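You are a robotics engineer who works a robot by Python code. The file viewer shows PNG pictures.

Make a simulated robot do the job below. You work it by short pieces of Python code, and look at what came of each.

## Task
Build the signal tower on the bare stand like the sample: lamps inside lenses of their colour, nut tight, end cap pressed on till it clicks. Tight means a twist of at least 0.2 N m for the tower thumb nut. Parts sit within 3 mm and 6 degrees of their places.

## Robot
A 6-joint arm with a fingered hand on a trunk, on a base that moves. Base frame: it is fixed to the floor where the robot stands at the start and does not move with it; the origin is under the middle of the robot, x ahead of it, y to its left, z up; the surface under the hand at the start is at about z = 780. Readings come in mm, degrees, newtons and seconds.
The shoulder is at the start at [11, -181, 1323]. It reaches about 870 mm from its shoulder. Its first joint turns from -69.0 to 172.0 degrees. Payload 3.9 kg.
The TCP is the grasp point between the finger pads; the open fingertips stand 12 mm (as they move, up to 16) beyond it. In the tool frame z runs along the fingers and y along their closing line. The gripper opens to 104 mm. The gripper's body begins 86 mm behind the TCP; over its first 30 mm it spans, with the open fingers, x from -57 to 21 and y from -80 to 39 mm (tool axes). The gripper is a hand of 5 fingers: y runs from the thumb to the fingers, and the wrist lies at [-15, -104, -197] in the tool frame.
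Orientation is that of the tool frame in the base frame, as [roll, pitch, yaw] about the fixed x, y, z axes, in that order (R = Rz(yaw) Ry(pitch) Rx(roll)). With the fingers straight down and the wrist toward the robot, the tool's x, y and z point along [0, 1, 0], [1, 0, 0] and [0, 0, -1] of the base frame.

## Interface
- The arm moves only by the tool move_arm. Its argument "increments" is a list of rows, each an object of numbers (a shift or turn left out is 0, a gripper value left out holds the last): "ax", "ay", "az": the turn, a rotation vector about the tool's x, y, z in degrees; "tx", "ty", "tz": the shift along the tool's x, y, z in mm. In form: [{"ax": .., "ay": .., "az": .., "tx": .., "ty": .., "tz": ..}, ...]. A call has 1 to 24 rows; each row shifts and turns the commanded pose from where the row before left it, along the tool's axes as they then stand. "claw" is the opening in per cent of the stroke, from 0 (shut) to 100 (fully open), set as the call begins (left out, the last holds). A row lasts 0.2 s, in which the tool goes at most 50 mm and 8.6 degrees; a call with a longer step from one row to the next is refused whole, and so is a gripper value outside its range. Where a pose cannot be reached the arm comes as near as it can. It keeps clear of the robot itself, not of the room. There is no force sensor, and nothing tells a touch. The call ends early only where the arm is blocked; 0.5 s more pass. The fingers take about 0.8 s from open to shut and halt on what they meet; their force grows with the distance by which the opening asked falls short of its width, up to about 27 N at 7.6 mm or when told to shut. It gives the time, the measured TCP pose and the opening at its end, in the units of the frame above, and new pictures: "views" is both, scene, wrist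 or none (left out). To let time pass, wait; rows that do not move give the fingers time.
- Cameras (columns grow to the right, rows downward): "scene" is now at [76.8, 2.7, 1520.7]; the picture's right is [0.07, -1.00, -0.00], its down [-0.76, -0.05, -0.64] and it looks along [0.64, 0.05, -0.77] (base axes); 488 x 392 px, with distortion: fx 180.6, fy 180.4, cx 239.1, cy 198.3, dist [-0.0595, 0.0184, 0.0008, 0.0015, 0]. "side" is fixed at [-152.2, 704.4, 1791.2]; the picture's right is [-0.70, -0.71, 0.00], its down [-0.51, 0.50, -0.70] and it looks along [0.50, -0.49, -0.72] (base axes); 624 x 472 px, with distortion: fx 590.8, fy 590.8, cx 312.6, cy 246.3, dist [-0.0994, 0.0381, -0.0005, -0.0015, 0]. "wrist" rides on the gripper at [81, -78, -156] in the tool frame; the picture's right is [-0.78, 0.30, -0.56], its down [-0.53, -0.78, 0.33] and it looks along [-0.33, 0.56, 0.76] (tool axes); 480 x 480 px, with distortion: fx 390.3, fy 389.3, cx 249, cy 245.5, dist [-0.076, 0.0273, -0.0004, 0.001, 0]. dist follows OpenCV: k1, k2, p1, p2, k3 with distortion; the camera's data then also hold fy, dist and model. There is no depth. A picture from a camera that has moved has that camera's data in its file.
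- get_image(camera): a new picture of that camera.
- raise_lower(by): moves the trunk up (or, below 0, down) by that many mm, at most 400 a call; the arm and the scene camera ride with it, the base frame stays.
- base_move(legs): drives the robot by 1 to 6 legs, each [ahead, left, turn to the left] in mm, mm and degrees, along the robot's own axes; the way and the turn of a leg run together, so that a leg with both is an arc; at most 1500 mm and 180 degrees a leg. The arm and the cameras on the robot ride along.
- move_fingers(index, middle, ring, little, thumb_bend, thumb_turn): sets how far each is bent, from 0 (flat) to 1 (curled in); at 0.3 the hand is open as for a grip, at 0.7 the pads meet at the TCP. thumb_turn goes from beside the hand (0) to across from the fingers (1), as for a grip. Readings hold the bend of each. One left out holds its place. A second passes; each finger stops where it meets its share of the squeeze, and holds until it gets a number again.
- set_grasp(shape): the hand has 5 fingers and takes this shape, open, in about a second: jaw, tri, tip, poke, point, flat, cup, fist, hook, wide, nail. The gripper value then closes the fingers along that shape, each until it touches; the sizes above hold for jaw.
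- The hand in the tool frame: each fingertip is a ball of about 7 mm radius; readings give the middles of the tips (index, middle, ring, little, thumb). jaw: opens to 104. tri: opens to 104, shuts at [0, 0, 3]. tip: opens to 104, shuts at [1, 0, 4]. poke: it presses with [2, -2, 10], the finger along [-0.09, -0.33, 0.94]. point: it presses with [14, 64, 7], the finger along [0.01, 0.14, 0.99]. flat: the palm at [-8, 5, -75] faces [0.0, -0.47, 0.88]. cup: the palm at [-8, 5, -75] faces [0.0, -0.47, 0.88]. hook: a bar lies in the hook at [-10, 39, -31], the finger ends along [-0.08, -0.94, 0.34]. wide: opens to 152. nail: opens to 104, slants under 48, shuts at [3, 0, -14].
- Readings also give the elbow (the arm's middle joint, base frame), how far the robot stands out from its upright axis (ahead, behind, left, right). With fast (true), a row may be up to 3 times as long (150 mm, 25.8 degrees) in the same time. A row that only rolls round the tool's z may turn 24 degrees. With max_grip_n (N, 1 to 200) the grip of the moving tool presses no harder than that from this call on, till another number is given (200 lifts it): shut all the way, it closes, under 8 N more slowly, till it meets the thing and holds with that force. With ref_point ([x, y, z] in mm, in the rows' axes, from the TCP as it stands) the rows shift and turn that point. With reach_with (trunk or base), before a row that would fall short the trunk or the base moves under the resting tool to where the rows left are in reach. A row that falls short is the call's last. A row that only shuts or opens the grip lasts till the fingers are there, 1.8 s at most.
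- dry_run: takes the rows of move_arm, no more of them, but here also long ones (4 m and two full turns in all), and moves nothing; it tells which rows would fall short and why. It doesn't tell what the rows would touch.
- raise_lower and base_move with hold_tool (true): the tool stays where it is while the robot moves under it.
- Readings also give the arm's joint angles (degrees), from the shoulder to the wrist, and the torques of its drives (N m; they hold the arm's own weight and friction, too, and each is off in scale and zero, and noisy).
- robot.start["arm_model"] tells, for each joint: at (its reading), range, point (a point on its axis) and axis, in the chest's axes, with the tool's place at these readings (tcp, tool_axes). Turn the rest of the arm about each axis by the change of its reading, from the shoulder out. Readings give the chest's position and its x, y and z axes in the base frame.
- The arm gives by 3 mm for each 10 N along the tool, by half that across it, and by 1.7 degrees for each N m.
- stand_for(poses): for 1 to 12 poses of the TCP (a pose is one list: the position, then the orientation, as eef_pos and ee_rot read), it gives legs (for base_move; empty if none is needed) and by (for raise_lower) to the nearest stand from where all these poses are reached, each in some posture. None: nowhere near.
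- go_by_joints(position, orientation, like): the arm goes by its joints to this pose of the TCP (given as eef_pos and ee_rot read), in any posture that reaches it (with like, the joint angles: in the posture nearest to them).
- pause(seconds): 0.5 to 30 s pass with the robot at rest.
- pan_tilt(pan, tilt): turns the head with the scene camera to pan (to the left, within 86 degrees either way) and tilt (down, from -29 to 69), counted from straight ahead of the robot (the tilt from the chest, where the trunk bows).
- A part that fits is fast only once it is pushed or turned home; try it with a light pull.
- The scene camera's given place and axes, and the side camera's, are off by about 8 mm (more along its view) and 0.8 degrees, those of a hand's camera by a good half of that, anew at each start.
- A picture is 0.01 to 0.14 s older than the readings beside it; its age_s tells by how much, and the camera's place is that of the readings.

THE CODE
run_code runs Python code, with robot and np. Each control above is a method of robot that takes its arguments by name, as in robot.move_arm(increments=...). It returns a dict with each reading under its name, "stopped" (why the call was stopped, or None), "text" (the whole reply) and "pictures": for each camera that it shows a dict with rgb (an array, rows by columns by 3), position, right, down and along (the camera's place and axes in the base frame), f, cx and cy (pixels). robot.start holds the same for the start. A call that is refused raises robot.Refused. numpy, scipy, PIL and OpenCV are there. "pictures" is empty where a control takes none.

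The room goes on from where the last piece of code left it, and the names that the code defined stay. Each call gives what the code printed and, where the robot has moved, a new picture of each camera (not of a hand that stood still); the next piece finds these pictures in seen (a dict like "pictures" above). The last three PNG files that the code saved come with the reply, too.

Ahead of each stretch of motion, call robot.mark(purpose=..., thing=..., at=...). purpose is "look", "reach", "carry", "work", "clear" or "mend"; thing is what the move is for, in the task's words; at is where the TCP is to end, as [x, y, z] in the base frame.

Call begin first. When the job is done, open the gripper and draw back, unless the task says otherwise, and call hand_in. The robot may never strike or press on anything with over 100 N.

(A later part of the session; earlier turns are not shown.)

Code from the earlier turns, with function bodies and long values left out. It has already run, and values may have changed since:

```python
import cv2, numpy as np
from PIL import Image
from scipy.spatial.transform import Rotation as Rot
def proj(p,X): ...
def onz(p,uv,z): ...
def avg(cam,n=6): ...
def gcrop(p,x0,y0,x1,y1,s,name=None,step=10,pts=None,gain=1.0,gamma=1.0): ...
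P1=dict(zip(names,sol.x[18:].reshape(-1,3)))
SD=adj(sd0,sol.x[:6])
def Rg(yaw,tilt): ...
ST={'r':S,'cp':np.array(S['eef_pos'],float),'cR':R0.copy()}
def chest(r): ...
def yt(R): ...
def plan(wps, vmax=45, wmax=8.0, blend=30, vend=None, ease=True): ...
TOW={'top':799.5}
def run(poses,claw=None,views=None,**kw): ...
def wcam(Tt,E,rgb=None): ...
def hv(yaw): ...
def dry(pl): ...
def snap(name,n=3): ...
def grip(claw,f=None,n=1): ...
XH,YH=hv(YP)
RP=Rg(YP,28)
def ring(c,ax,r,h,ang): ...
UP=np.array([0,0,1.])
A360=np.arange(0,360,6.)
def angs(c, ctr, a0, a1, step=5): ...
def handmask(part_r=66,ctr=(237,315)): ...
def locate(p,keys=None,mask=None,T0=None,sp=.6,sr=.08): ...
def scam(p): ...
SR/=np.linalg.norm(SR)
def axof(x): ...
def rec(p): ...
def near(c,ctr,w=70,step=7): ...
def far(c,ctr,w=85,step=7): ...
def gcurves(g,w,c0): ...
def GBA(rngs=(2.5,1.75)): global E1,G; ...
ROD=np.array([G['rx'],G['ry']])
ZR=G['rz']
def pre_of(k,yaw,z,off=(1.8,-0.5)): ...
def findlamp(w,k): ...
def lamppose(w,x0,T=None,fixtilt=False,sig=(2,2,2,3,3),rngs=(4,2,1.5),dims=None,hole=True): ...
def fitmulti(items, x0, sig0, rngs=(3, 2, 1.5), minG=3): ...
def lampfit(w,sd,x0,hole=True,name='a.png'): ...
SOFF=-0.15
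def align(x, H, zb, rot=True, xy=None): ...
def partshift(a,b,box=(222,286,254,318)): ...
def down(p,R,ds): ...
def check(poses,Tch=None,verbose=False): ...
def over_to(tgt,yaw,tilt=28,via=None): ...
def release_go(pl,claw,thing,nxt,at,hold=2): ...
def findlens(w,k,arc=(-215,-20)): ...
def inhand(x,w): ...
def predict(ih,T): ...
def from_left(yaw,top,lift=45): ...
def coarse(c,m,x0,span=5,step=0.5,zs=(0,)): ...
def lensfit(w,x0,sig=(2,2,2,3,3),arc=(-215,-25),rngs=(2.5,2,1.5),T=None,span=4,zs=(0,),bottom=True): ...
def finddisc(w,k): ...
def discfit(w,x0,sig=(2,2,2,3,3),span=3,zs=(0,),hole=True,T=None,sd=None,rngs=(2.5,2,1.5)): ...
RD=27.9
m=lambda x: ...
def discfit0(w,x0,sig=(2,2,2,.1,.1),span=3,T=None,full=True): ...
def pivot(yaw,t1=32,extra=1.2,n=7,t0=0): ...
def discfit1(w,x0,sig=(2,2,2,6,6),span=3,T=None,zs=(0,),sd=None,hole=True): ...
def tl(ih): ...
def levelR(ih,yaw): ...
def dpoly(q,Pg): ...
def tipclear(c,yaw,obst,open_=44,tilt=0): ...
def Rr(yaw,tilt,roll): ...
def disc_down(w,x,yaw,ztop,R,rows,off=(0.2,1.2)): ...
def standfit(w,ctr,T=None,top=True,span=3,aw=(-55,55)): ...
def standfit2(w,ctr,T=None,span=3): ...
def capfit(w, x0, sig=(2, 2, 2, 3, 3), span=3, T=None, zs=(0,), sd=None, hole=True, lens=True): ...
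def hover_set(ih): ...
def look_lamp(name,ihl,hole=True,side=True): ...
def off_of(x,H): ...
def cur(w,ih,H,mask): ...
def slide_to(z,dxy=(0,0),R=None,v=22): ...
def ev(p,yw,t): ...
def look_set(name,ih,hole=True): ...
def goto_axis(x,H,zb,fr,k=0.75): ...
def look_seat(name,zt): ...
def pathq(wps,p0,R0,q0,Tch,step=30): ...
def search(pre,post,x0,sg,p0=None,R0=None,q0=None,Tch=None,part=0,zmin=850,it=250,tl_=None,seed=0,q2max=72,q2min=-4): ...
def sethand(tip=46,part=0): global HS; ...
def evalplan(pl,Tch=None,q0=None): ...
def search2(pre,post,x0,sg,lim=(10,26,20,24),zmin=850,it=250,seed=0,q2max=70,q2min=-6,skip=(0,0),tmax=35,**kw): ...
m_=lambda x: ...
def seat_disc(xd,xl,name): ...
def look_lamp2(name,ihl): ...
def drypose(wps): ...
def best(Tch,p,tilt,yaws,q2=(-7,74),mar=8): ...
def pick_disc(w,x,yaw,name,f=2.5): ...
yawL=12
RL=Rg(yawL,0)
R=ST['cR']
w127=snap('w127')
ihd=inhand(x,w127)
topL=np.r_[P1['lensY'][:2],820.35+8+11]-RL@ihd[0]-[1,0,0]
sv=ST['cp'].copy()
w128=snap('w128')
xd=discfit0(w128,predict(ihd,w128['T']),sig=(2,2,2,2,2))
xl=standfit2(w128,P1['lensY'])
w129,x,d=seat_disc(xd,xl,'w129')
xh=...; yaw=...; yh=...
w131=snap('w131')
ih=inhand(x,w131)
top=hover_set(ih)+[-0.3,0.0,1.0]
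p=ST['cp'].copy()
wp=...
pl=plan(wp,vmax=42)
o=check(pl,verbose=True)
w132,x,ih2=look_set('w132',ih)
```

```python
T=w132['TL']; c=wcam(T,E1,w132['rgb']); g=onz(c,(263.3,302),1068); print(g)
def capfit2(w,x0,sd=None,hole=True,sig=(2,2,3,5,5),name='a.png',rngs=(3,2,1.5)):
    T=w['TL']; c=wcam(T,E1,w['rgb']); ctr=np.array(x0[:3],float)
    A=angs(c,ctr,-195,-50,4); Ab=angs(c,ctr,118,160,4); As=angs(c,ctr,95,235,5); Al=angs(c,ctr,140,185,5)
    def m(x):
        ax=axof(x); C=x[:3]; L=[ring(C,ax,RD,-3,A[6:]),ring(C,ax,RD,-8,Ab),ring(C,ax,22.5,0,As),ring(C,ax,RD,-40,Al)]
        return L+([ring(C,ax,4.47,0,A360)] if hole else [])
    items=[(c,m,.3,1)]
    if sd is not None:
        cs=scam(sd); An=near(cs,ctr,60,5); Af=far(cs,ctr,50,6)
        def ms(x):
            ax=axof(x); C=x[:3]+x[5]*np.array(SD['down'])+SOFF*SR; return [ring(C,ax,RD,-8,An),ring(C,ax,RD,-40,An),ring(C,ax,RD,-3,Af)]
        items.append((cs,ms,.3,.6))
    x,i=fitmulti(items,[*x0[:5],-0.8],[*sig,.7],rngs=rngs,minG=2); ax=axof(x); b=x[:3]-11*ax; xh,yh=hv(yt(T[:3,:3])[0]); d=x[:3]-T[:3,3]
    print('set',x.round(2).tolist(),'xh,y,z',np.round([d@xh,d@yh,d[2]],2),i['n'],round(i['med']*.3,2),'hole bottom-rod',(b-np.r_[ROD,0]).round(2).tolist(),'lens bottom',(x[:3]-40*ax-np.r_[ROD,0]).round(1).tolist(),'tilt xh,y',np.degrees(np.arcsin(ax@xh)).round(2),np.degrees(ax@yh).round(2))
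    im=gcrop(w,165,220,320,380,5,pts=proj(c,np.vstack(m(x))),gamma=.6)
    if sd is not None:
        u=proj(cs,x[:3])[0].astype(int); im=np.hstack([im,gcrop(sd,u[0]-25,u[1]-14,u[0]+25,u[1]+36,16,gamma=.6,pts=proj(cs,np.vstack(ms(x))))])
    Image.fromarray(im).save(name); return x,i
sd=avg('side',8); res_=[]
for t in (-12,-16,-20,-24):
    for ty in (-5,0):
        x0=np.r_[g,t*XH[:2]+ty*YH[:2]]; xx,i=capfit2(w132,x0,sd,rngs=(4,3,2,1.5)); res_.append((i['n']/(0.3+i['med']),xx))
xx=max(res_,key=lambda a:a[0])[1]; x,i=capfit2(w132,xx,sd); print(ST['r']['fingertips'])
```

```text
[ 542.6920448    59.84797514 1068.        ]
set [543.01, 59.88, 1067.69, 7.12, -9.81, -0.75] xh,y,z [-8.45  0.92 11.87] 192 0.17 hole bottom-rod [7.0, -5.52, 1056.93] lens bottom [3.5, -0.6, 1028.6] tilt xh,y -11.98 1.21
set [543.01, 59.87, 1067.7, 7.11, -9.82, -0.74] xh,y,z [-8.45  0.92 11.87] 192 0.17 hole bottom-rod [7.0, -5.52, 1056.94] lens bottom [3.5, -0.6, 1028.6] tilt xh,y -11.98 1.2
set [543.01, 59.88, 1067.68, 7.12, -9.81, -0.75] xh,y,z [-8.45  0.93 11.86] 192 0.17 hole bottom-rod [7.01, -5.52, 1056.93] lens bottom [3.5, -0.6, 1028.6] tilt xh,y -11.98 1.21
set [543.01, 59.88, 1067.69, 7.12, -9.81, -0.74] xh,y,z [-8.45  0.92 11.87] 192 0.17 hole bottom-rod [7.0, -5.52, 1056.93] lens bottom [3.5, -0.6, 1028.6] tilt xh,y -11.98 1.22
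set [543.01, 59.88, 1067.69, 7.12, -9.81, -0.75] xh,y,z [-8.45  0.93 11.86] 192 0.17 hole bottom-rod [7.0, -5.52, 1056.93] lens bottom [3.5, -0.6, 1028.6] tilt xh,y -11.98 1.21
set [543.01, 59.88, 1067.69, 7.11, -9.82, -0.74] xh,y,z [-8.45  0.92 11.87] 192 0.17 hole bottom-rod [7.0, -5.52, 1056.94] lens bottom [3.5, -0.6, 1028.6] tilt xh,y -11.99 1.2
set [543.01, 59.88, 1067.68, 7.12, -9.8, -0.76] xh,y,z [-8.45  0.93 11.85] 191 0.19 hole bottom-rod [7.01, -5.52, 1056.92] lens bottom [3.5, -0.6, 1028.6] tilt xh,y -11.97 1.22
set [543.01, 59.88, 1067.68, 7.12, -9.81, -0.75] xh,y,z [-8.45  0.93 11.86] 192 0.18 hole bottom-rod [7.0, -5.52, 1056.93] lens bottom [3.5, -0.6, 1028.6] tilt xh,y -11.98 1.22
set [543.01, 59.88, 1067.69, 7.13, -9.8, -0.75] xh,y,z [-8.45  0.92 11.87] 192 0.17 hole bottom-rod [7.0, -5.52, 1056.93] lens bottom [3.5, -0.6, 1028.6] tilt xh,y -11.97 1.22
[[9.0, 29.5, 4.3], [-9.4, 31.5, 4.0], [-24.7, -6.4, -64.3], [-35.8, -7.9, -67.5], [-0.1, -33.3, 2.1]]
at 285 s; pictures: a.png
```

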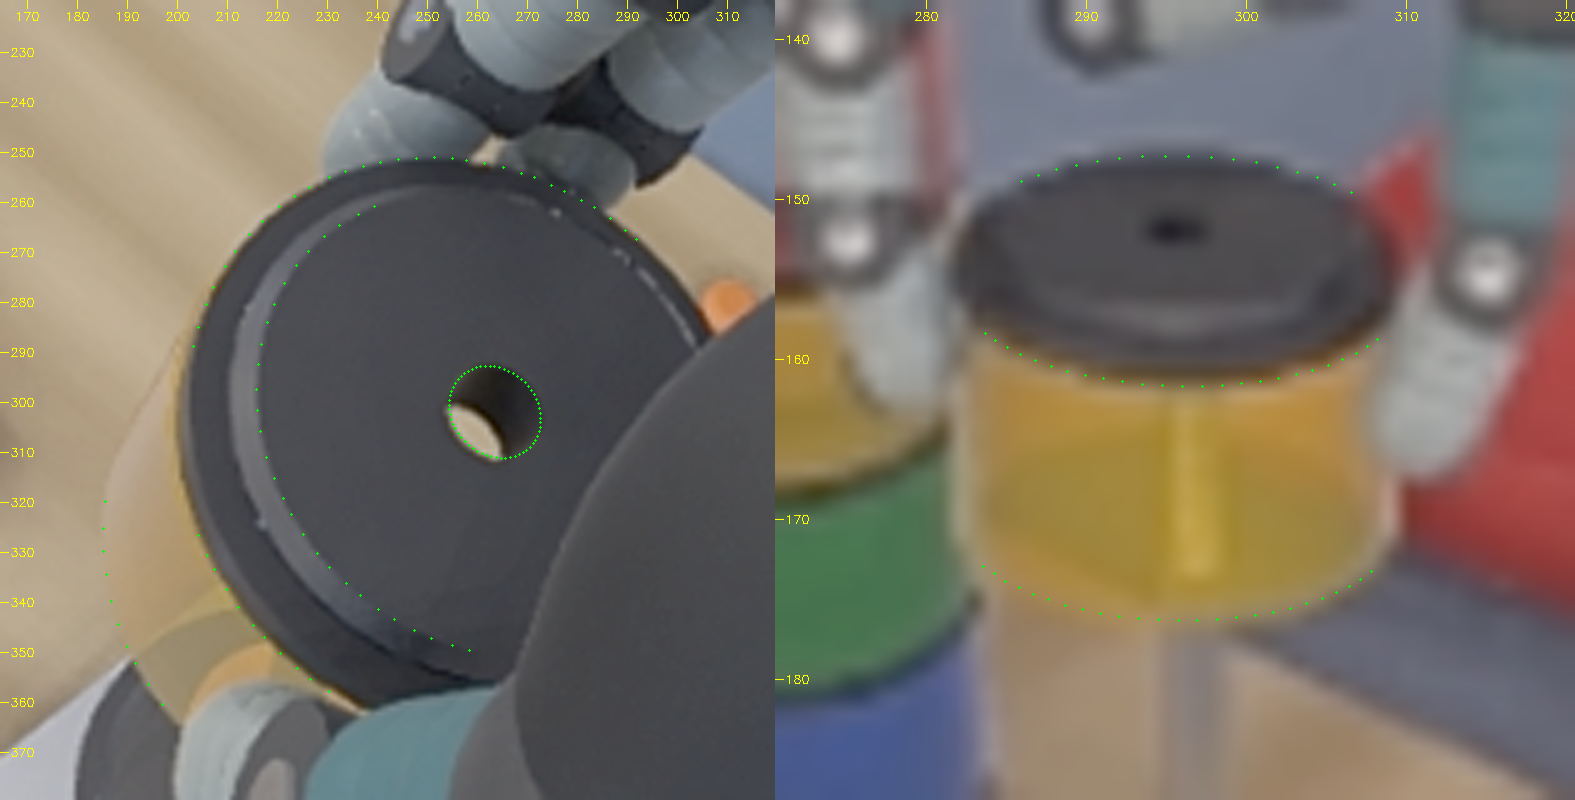

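```python
def align2(x,H,zb,f=1.0,xy=None):
    ax=axof(x); b=x[:3]-H*ax; k=np.cross(ax,UP); Rm=Rot.from_rotvec(f*k/max(np.linalg.norm(k),1e-9)*np.arcsin(np.linalg.norm(k))).as_matrix()
    return np.r_[ROD if xy is None else xy,zb]+Rm@(ST['cp']-b),Rm@ST['cR']
ih=inhand(x,w132); p,R=align2(x,11,ZR+3.0,f=.85); print(p,yt(R))
pl=plan([(p,R)],vmax=8,wmax=5,ease=False); check(pl); dry(pl)
robot.mark(purpose='mend',thing='amber lens with its disc',at=[float(p[0]),float(p[1]),965.0])
run(pl,max_grip_n=3)
w133=snap('w133'); locate(w133,mask=handmask(72,(247,315))); rec(w133); x,i=capfit2(w133,predict(ih,w133['TL']),avg('side',5),rngs=(4,3,2,1.5)); ih2=inhand(x,w133); print(tl(ih),tl(ih2))
```

```text
[ 527.45014324   70.47234965 1053.53412811] (30.09, 17.82, 1.05)
rows 3 ikerr 0.0 margin/rod/tower/sample/armz [  27.   28.   74.   69. 1058.] q2 64.0 72.0 dqmax 5.0 qend [ 28.  72.   0.  94.  95. -80.  -2.]
t 286.2 stop None pos [531.1, 72.0, 1055.5] ytr (29.99, 17.9, 0.95) err [3.6 1.5 2. ] w 49.2 q [30.0, 70.4, 0.0, 93.8, 93.5, -82.2, -1.5] ch [-56.5, 389.9, 1211.1]
locate [-1.74  0.2   0.86 -0.06  0.01 -0.05] n 236 med 0.06 sd [0.21 0.16 0.18] -> [ 531.11   71.16 1054.56]
bias [ 527.5   70.5 1053.5] [3.66 0.69 1.03] rot [0.1  0.08 0.02] [10.2, 14.98, -0.54, 2.17, -0.25, 0.7, -0.07]
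set [534.87, 66.58, 1068.04, 1.01, -0.78, -0.77] xh,y,z [-5.84  0.95 13.48] 202 0.16 hole bottom-rod [0.01, -0.53, 1057.04] lens bottom [-0.5, -0.1, 1028.0] tilt xh,y -1.18 0.48
(array([ -1.93,   0.93, -14.44]), array([15.86,  1.23])) (array([ -1.41,   1.2 , -14.6 ]), array([16.77,  1.51]))
at 286 s; pictures: scene, wrist, side, a.png
```

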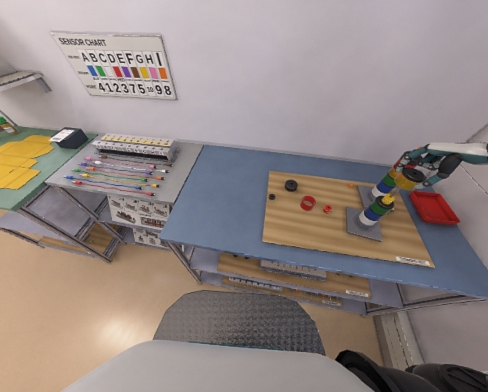

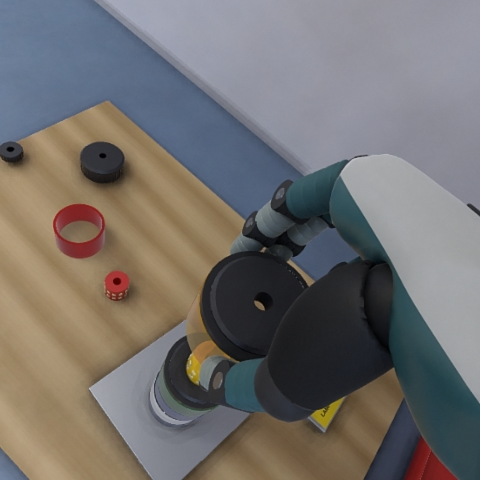

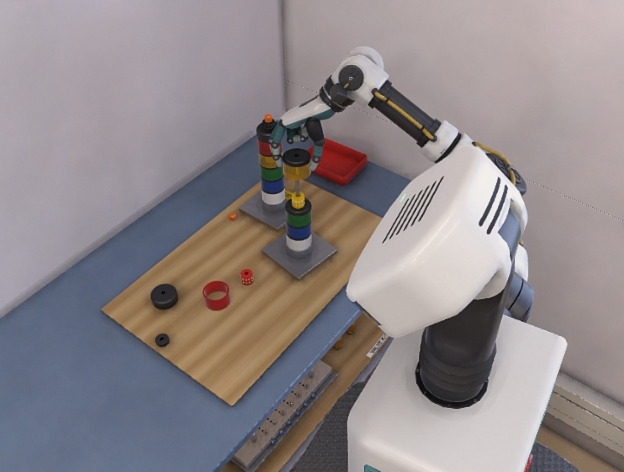

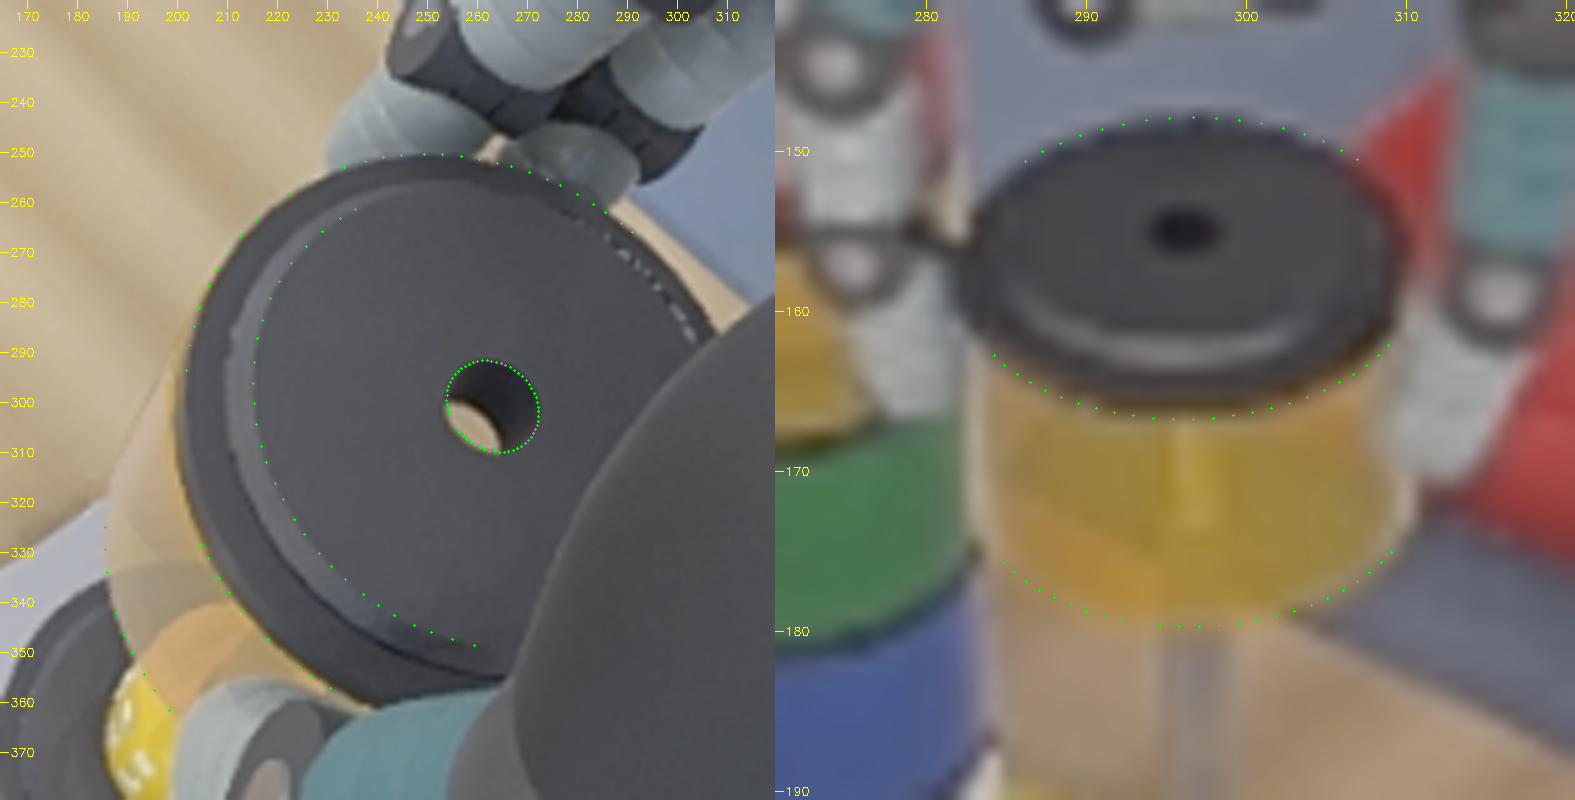

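```python
HM2=handmask(72,(247,315))
def look_set2(name,ih,hole=False,side=True):
    w=snap(name); locate(w,mask=HM2); rec(w); x,i=capfit2(w,predict(ih,w['TL']),avg('side',5) if side else None,hole=hole,sig=(2,2,2,3,3)); ih2=inhand(x,w); print(tl(ih2)); return w,x,ih2
robot.mark(purpose='carry',thing='amber lens with its disc',at=[float(p[0]),float(p[1]),964.0])
ih=ih2; goto_axis(x,11,ZR-6,[.87,.65,.35,0],k=.8)
w134,x,ih2=look_set2('w134',ih)
if abs(ih2[0][2]-ih[0][2])<1.5:
    goto_axis(x,11,1027.5,[.85,.55,.2,0]); w135,x,ih3=look_set2('w135',ih2)
```

```text
t 287.4 stop None pos [531.6, 71.9, 1046.3] ytr (30.19, 17.9, 0.95) err [4.2 1.  1. ] w 49.2 q [28.7, 70.3, 0.0, 93.9, 93.4, -81.1, -1.9] ch [-56.5, 389.8, 1211.1]
locate [-0.3   0.08  0.15 -0.02  0.06 -0.01] n 235 med 0.08 sd [0.2  0.15 0.18] -> [ 531.83   72.24 1046.11]
bias [ 527.4   70.9 1045.3] [4.39 1.35 0.8 ] rot [0.14 0.12 0.08] [8.98, 14.7, 0.2, 1.99, -0.28, 0.76, 0.0]
set [535.09, 67.37, 1059.25, 0.32, -0.93, -0.66] xh,y,z [-5.85  0.37 13.13] 142 0.12 hole bottom-rod [0.37, 0.29, 1048.25] lens bottom [0.2, 0.8, 1019.3] tilt xh,y -0.97 -0.19
(array([ -1.5 ,   0.61, -14.29]), array([17.04,  0.83]))
t 288.6 stop None pos [531.9, 72.6, 1026.2] ytr (29.96, 18.0, 1.05) err [4.7 1.9 1.6] w 49.2 q [25.1, 70.8, 0.0, 94.0, 93.9, -77.7, -3.2] ch [-56.4, 389.8, 1211.1]
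locate [-0.64  0.16  0.2   0.02  0.03 -0.11] n 233 med 0.08 sd [0.18 0.13 0.16] -> [ 531.63   71.95 1025.22]
bias [ 527.2   70.7 1024.6] [4.47 1.28 0.65] rot [0.2  0.13 0.04] [9.13, 14.5, -0.15, 2.87, -0.39, 0.72, -0.03]
set [534.99, 67.07, 1038.2, 0.44, -1.26, -0.89] xh,y,z [-5.91  0.46 12.98] 129 0.11 hole bottom-rod [0.24, 0.05, 1027.2] lens bottom [0.0, 0.7, 998.2] tilt xh,y -1.31 -0.25
(array([ -1.6 ,   0.69, -14.16]), array([16.75,  0.78]))
at 289 s; pictures: scene, wrist, side, a.png
```

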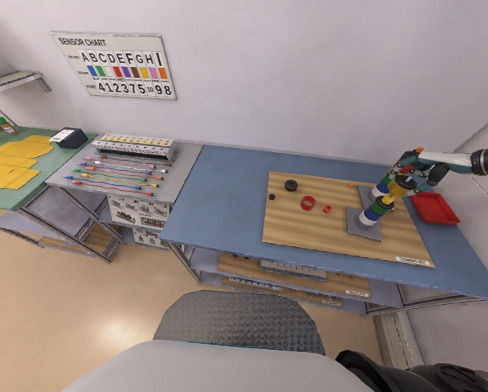

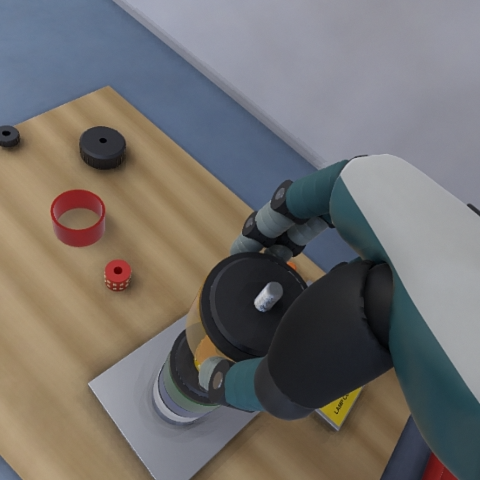

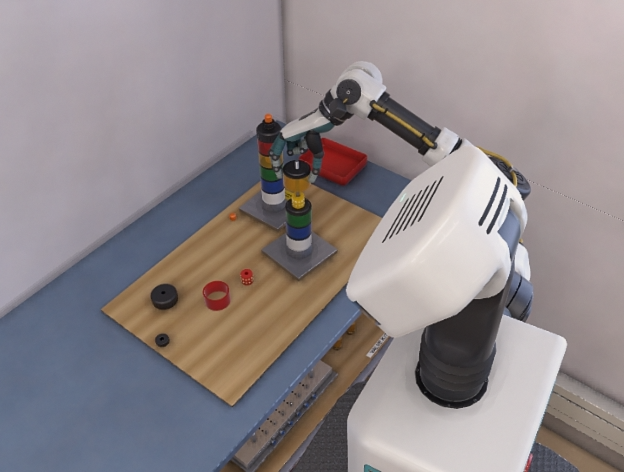

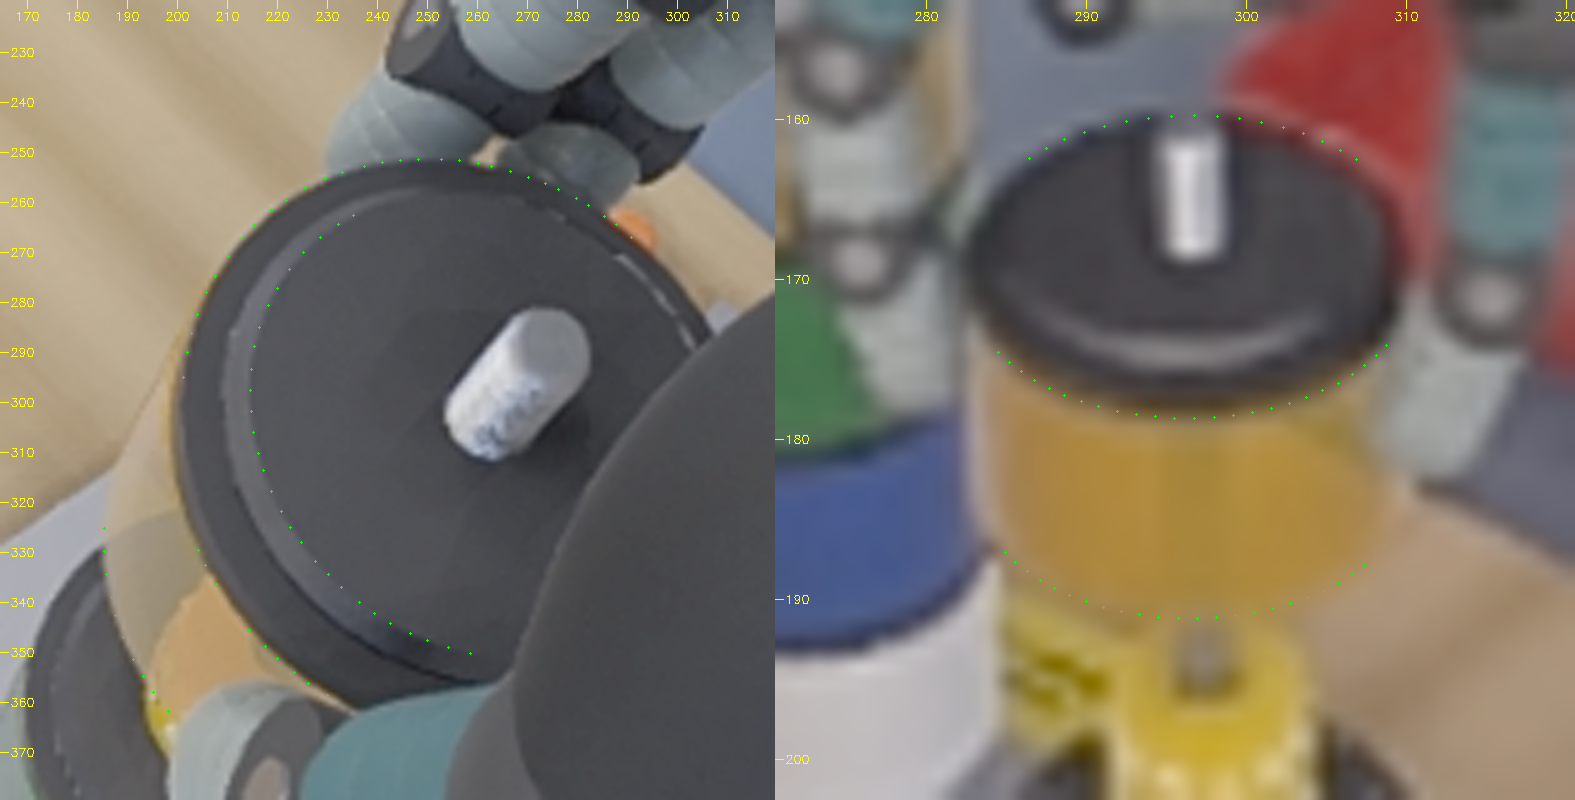

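```python
R=ST['cR']; run(down(ST['cp']+[-0.2,-0.05,0],R,[1.5,3.5,6,10,15]))
w136,x,ih4=look_set2('w136',ih3)
if abs(ih4[0][2]-ih3[0][2])<1.5:
    Rm=Rot.from_rotvec(YH*np.radians(2.0)).as_matrix(); R2=Rm@R; print(yt(R2))
    C=x[:3]-5.5*axof(x); p=np.r_[ROD-0.3*XH[:2],977.0-5.5+12]+Rm@(ST['cp']-C)
    pl=plan([(p,R2)],vmax=14); check(pl); run(pl)
    w137,x,ih5=look_set2('w137',ih4); T=w137['TL']; print('rod tip in tool',(T[:3,:3].T@(np.r_[ROD,ZR]-T[:3,3])).round(1))
    sd=avg('side',6); cs=scam(sd); u=proj(cs,np.r_[ROD,1010])[0].astype(int); gcrop(sd,u[0]-35,u[1]-45,u[0]+35,u[1]+35,11,'b.png',gamma=.7)
```

```text
t 290.2 stop None pos [529.0, 70.5, 1010.2] ytr (29.96, 18.0, 1.05) err [ 2.  -0.1  0.6] w 49.2 q [22.5, 70.9, 0.0, 93.9, 94.1, -75.3, -4.4] ch [-56.4, 389.9, 1211.1]
locate [-1.28  1.39 -0.1   0.01  0.03 -0.12] n 227 med 0.08 sd [0.17 0.12 0.15] -> [ 531.24   71.42 1009.26]
bias [ 527.    70.6 1009.6] [ 4.28  0.79 -0.3 ] rot [0.21 0.1  0.06] [9.21, 16.03, -0.19, 2.69, -0.21, 0.73, 0.01]
set [534.79, 66.83, 1022.33, 0.67, -1.27, -0.77] xh,y,z [-5.75  0.77 13.07] 134 0.14 hole bottom-rod [0.0, -0.19, 1011.33] lens bottom [-0.3, 0.5, 982.3] tilt xh,y -1.44 -0.06
(array([ -1.42,   1.01, -14.19]), array([16.61,  1.01]))
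(30.06, 19.82, 1.05)
rows 3 ikerr 0.0 margin/rod/tower/sample/armz [  43.   -4.    5.   69. 1053.] q2 70.0 72.0 dqmax 3.0 qend [ 18.  70.   0.  92.  96. -72.  -8.]
t 291.2 stop None pos [530.6, 72.1, 977.3] ytr (29.99, 19.8, 1.13) err [3.7 1.2 0.8] w 49.2 q [19.8, 68.6, 0.0, 91.8, 94.2, -73.2, -7.1] ch [-56.7, 389.7, 1211.1]
locate [-1.05  0.16  0.7   0.02  0.   -0.13] n 221 med 0.05 sd [0.13 0.09 0.14] -> [531.06  71.86 976.13]
bias [526.9  70.9 976.5] [ 4.14  0.97 -0.35] rot [ 0.07 -0.06  0.08] [10.12, 15.26, -0.32, 2.57, -0.23, 0.56, 0.06]
set [534.64, 66.85, 989.41, 1.5, -2.51, -0.31] xh,y,z [-6.13  0.59 13.28] 144 0.14 hole bottom-rod [-0.31, 0.08, 978.43] lens bottom [-1.1, 1.3, 949.5] tilt xh,y -2.92 0.03
(array([ -1.26,   0.85, -14.56]), array([16.93,  1.16]))
rod tip in tool [ 21.3   2.4 -75.9]
at 291 s; pictures: scene, wrist, side, a.png, b.png
```

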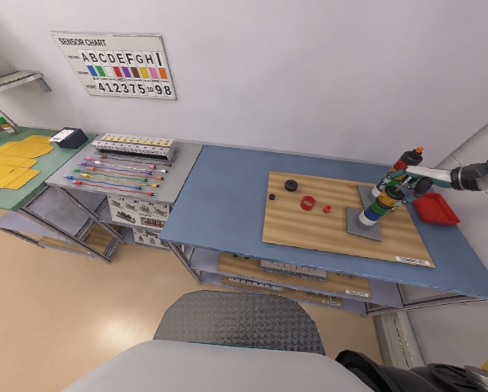

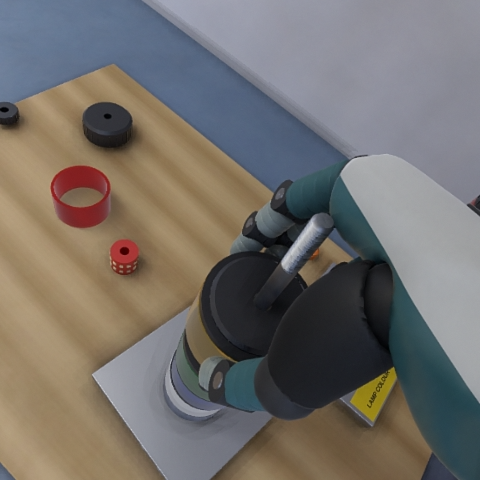

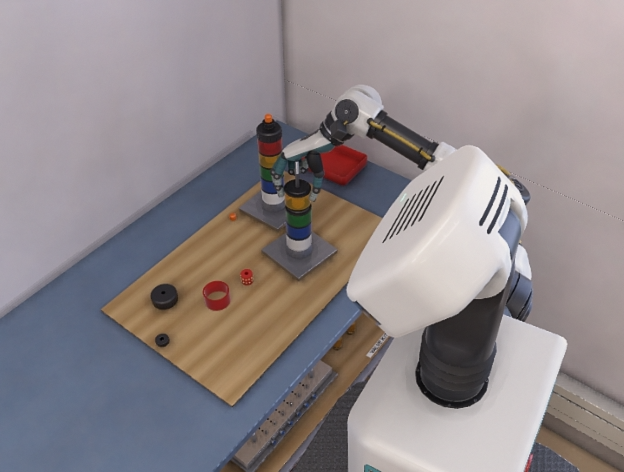

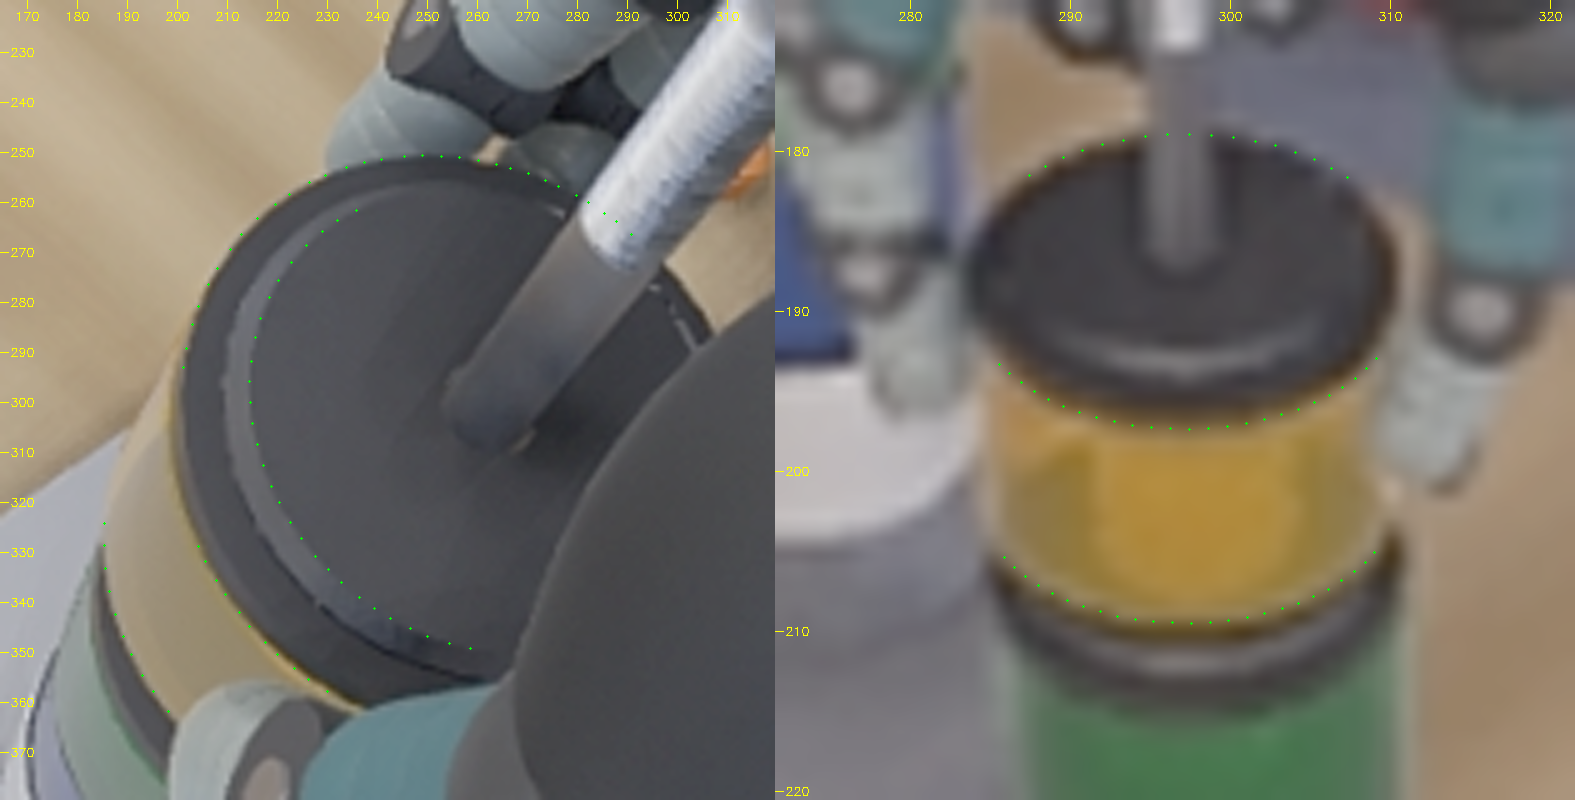

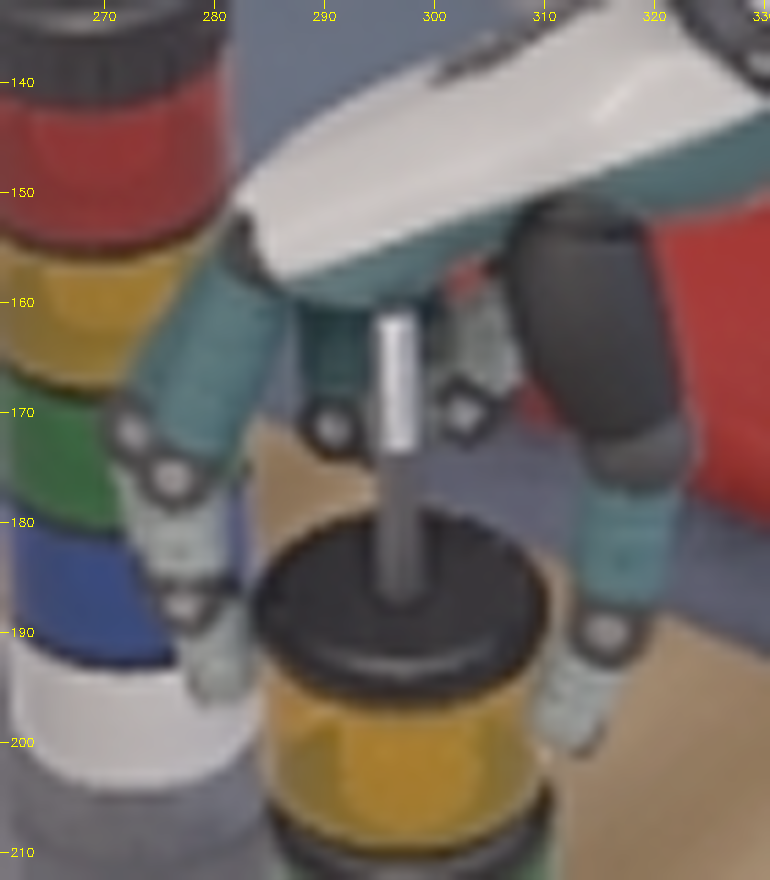

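```python
run(down(ST['cp']+[0.6,-0.8,0],R2,[3,6.5,9.5,11.5]))
w138,x,_=look_set2('w138',ih5); print(ST['r']['joint torques'])
if x[2]<980.5:
    robot.mark(purpose='clear',thing='amber lens',at=[float(v) for v in ST['cp']]); grip(76)
    w139=snap('w139'); locate(w139,mask=HM2); rec(w139); x,i=capfit2(w139,np.r_[ROD,977,0,0],avg('side',6),hole=False,name='b.png')
```

```text
t 292.6 stop None pos [532.1, 71.6, 966.2] ytr (30.03, 19.9, 1.03) err [4.6 1.5 1.2] w 49.2 q [19.3, 67.7, 0.0, 91.2, 93.4, -72.8, -8.0] ch [-56.5, 389.8, 1211.1]
locate [-0.46  0.5   0.18 -0.04 -0.01 -0.13] n 215 med 0.07 sd [0.13 0.09 0.13] -> [531.92  71.39 965.51]
bias [527.5  70.1 965. ] [4.41 1.3  0.52] rot [ 0.05 -0.    0.1 ] [8.94, 15.99, -0.23, 2.68, -0.16, 0.62, 0.01]
set [535.18, 66.77, 978.59, 0.81, -1.9, -0.54] xh,y,z [-5.63  0.5  13.09] 144 0.1 hole bottom-rod [0.36, -0.12, 967.6] lens bottom [-0.0, 0.8, 938.6] tilt xh,y -2.05 -0.26
(array([ -0.85,   0.74, -14.21]), array([17.81,  0.81]))
[8.94, 15.99, -0.23, 2.68, -0.16, 0.62, 0.01]
t 293.9 stop None pos [532.1, 71.5, 966.6] ytr (30.03, 19.9, 1.03) err [4.6 1.4 1.6] w 81.7 q [19.3, 67.7, 0.0, 91.2, 93.4, -72.8, -8.0] ch [-56.6, 389.9, 1211.1]
[0.39, 0.4, 0.95, 0.97, 0.38, 0.99] [[9.1, 46.4, 4.3], [-8.9, 45.4, 4.3], [-25.0, -6.9, -56.2], [-36.8, -6.5, -63.7], [-0.3, -47.9, 3.3]]
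locate [-0.45  0.51  0.2  -0.05 -0.02 -0.13] n 214 med 0.07 sd [0.13 0.09 0.13] -> [531.95  71.32 965.9 ]
bias [527.5  70.1 965. ] [4.43 1.24 0.92] rot [ 0.03 -0.03  0.09] [8.72, 14.97, -0.23, 2.38, -0.22, 0.6, -0.04]
set [535.06, 66.68, 975.7, 0.39, -0.76, -0.98] xh,y,z [-5.57  0.36  9.8 ] 137 0.11 hole bottom-rod [0.32, -0.43, 964.7] lens bottom [0.1, -0.0, 935.7] tilt xh,y -0.86 -0.04
at 294 s; pictures: scene, wrist, side, a.png, b.png
```

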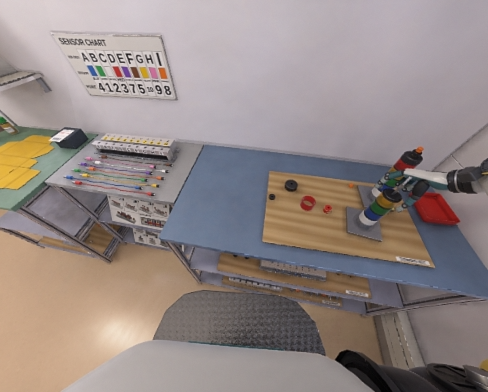

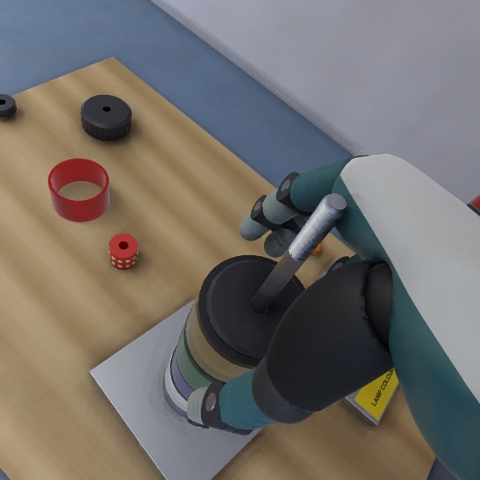

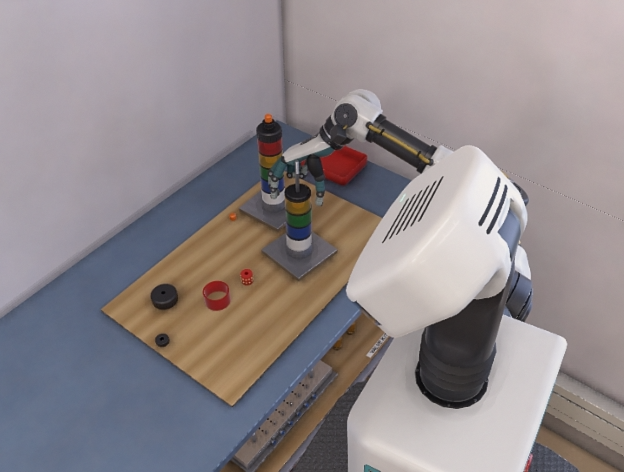

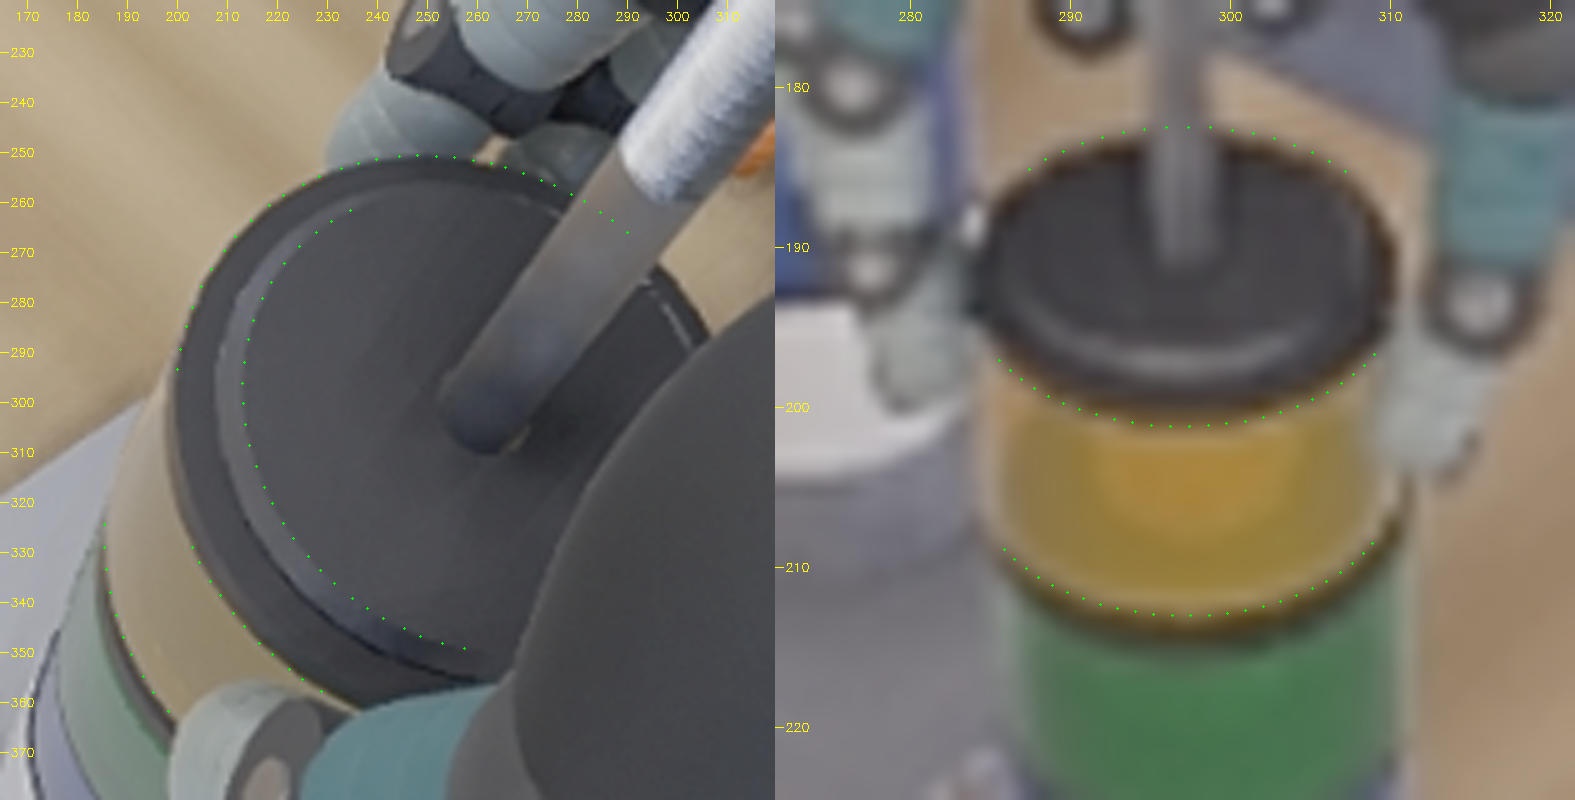

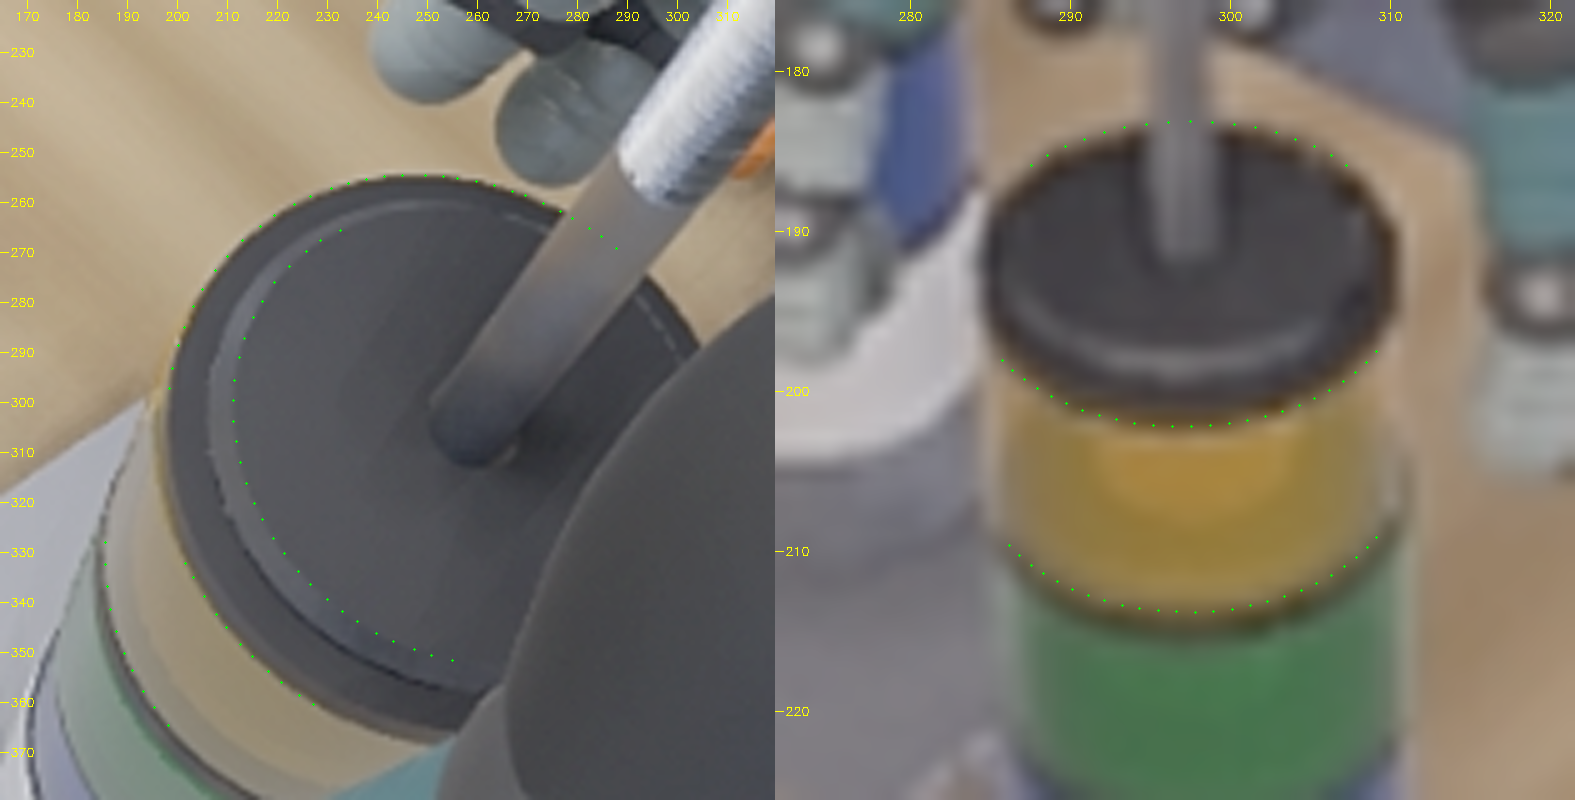

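```python
ST['cp']=ST['cp']+[3.5,1.1,0]; TOW['top']=977.3; Tch=chest(ST['r'])
for yw in (-60,-45,-30,-15): print(yw,ev(pre_of('lampR',yw,808),yw,28),tipclear(P1['lampR'],yw,[np.r_[P1['lensR'][:2],28]],open_=30,tilt=28))
yaw=-35; tgt=pre_of('lampR',yaw,850); p=ST['cp'].copy()
pre=[(p+[0,0,28]-9*XH,Rg(30,23),22),(np.r_[ROD,1080]-8*XH,RP)]; post=[(tgt+[0,0,35],Rg(yaw,28)),(tgt,Rg(yaw,28),25)]
wp=search2(pre,post,[[560,150,1088,18,28],[580,215,990,-15,28]],[12,12,10,8,0],lim=(10,24,20,24),zmin=900,it=150,skip=(5,0))
pl=plan(wp); o=check(pl,verbose=True); dry(pl)
```

```text
-60 ([13.0, 5.0, 0.0, 96.0, -25.0, -72.0, 85.0], [28.0, 45.0, 148.0, 26.0]) [48, 40, 19]
-45 ([10.0, 12.0, 0.0, 100.0, -10.0, -68.0, 73.0], [35.0, 29.0, 144.0, 29.0]) [54, 43, 27]
-30 ([8.0, 19.0, 0.0, 102.0, 7.0, -63.0, 60.0], [42.0, 20.0, 142.0, 39.0]) [58, 48, 35]
-15 ([9.0, 27.0, 0.0, 101.0, 25.0, -60.0, 44.0], [43.0, 17.0, 136.0, 57.0]) [50, 55, 43]
cost 619 pen 0.0 149 [[565.0, 164.0, 1034.0, 13.0, 28.0], [598.0, 198.0, 985.0, -16.0, 28.0]]
[533.  67. 980.] (30.02, 21.55, 0.48) [ 24.  66.   0.  88.  94. -77.  -8.] [   0.   38.    6.    8.   61. 1038.]
[ 535.   64. 1003.] (30.0, 23.42, 0.12) [ 29.  65.   0.  86.  94. -83.  -7.] [   0.   32.   18.   17.   57. 1041.]
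[ 537.   62. 1043.] (30.0, 25.89, 0.0) [ 37.  64.   0.  83.  94. -90.  -5.] [   0.   25.   33.   53.   59. 1048.]
[ 544.   83. 1070.] (26.33, 27.98, 0.0) [ 40.  63.   0.  85.  92. -91.   3.] [   0.   24.   22.   81.   66. 1048.]
[ 554.  122. 1052.] (19.84, 28.0, 0.0) [ 34.  60.   0.  94.  85. -84.  14.] [   0.   31.   27.   66.   70. 1028.]
[ 565.  159. 1035.] (12.69, 28.0, -0.0) [ 32.  55.   0. 101.  74. -81.  25.] [  0.  34.  35.  69.  81. 998.]
[ 574.  174. 1020.] (4.8, 28.0, -0.0) [ 30.  50.   0. 104.  63. -80.  34.] [  0.  35.  27.  72.  87. 974.]
[ 583.  183. 1007.] (-3.09, 28.0, 0.0) [ 28.  45.   0. 106.  52. -81.  41.] [  0.  34.  24.  68.  92. 950.]
[592. 192. 993.] (-10.98, 28.0, 0.0) [ 28.  38.   0. 107.  40. -83.  47.] [  0.  32.  29.  66.  98. 925.]
[590. 199. 969.] (-18.87, 28.0, -0.0) [ 25.  32.   0. 109.  29. -83.  53.] [  0.  32.  39.  46. 111. 898.]
[574. 202. 929.] (-26.64, 28.0, 0.0) [ 19.  27.   0. 111.  17. -81.  59.] [  0.  33.  44.  20. 130. 868.]
[560. 204. 892.] (-32.91, 28.0, 0.0) [ 14.  22.   0. 111.   7. -78.  63.] [  0.  33.  45.  21. 139. 845.]
[555. 204. 867.] (-35.0, 28.0, -0.0) [ 12.  19.   0. 109.   4. -75.  64.] [  0.  35.  46.  22. 142. 836.]
[555. 204. 850.] (-35.0, 28.0, 0.0) [ 11.  19.   0. 107.   3. -72.  64.] [  0.  37.  46.  22. 142. 832.]
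rows 14 ikerr 0.0 margin/rod/tower/sample/armz [ 24.   6.   8.  57. 832.] q2 19.0 68.0 dqmax 12.0 qend [ 11.  19.   0. 107.   3. -72.  64.]
at 294 s; pictures: scene, wrist, side
```

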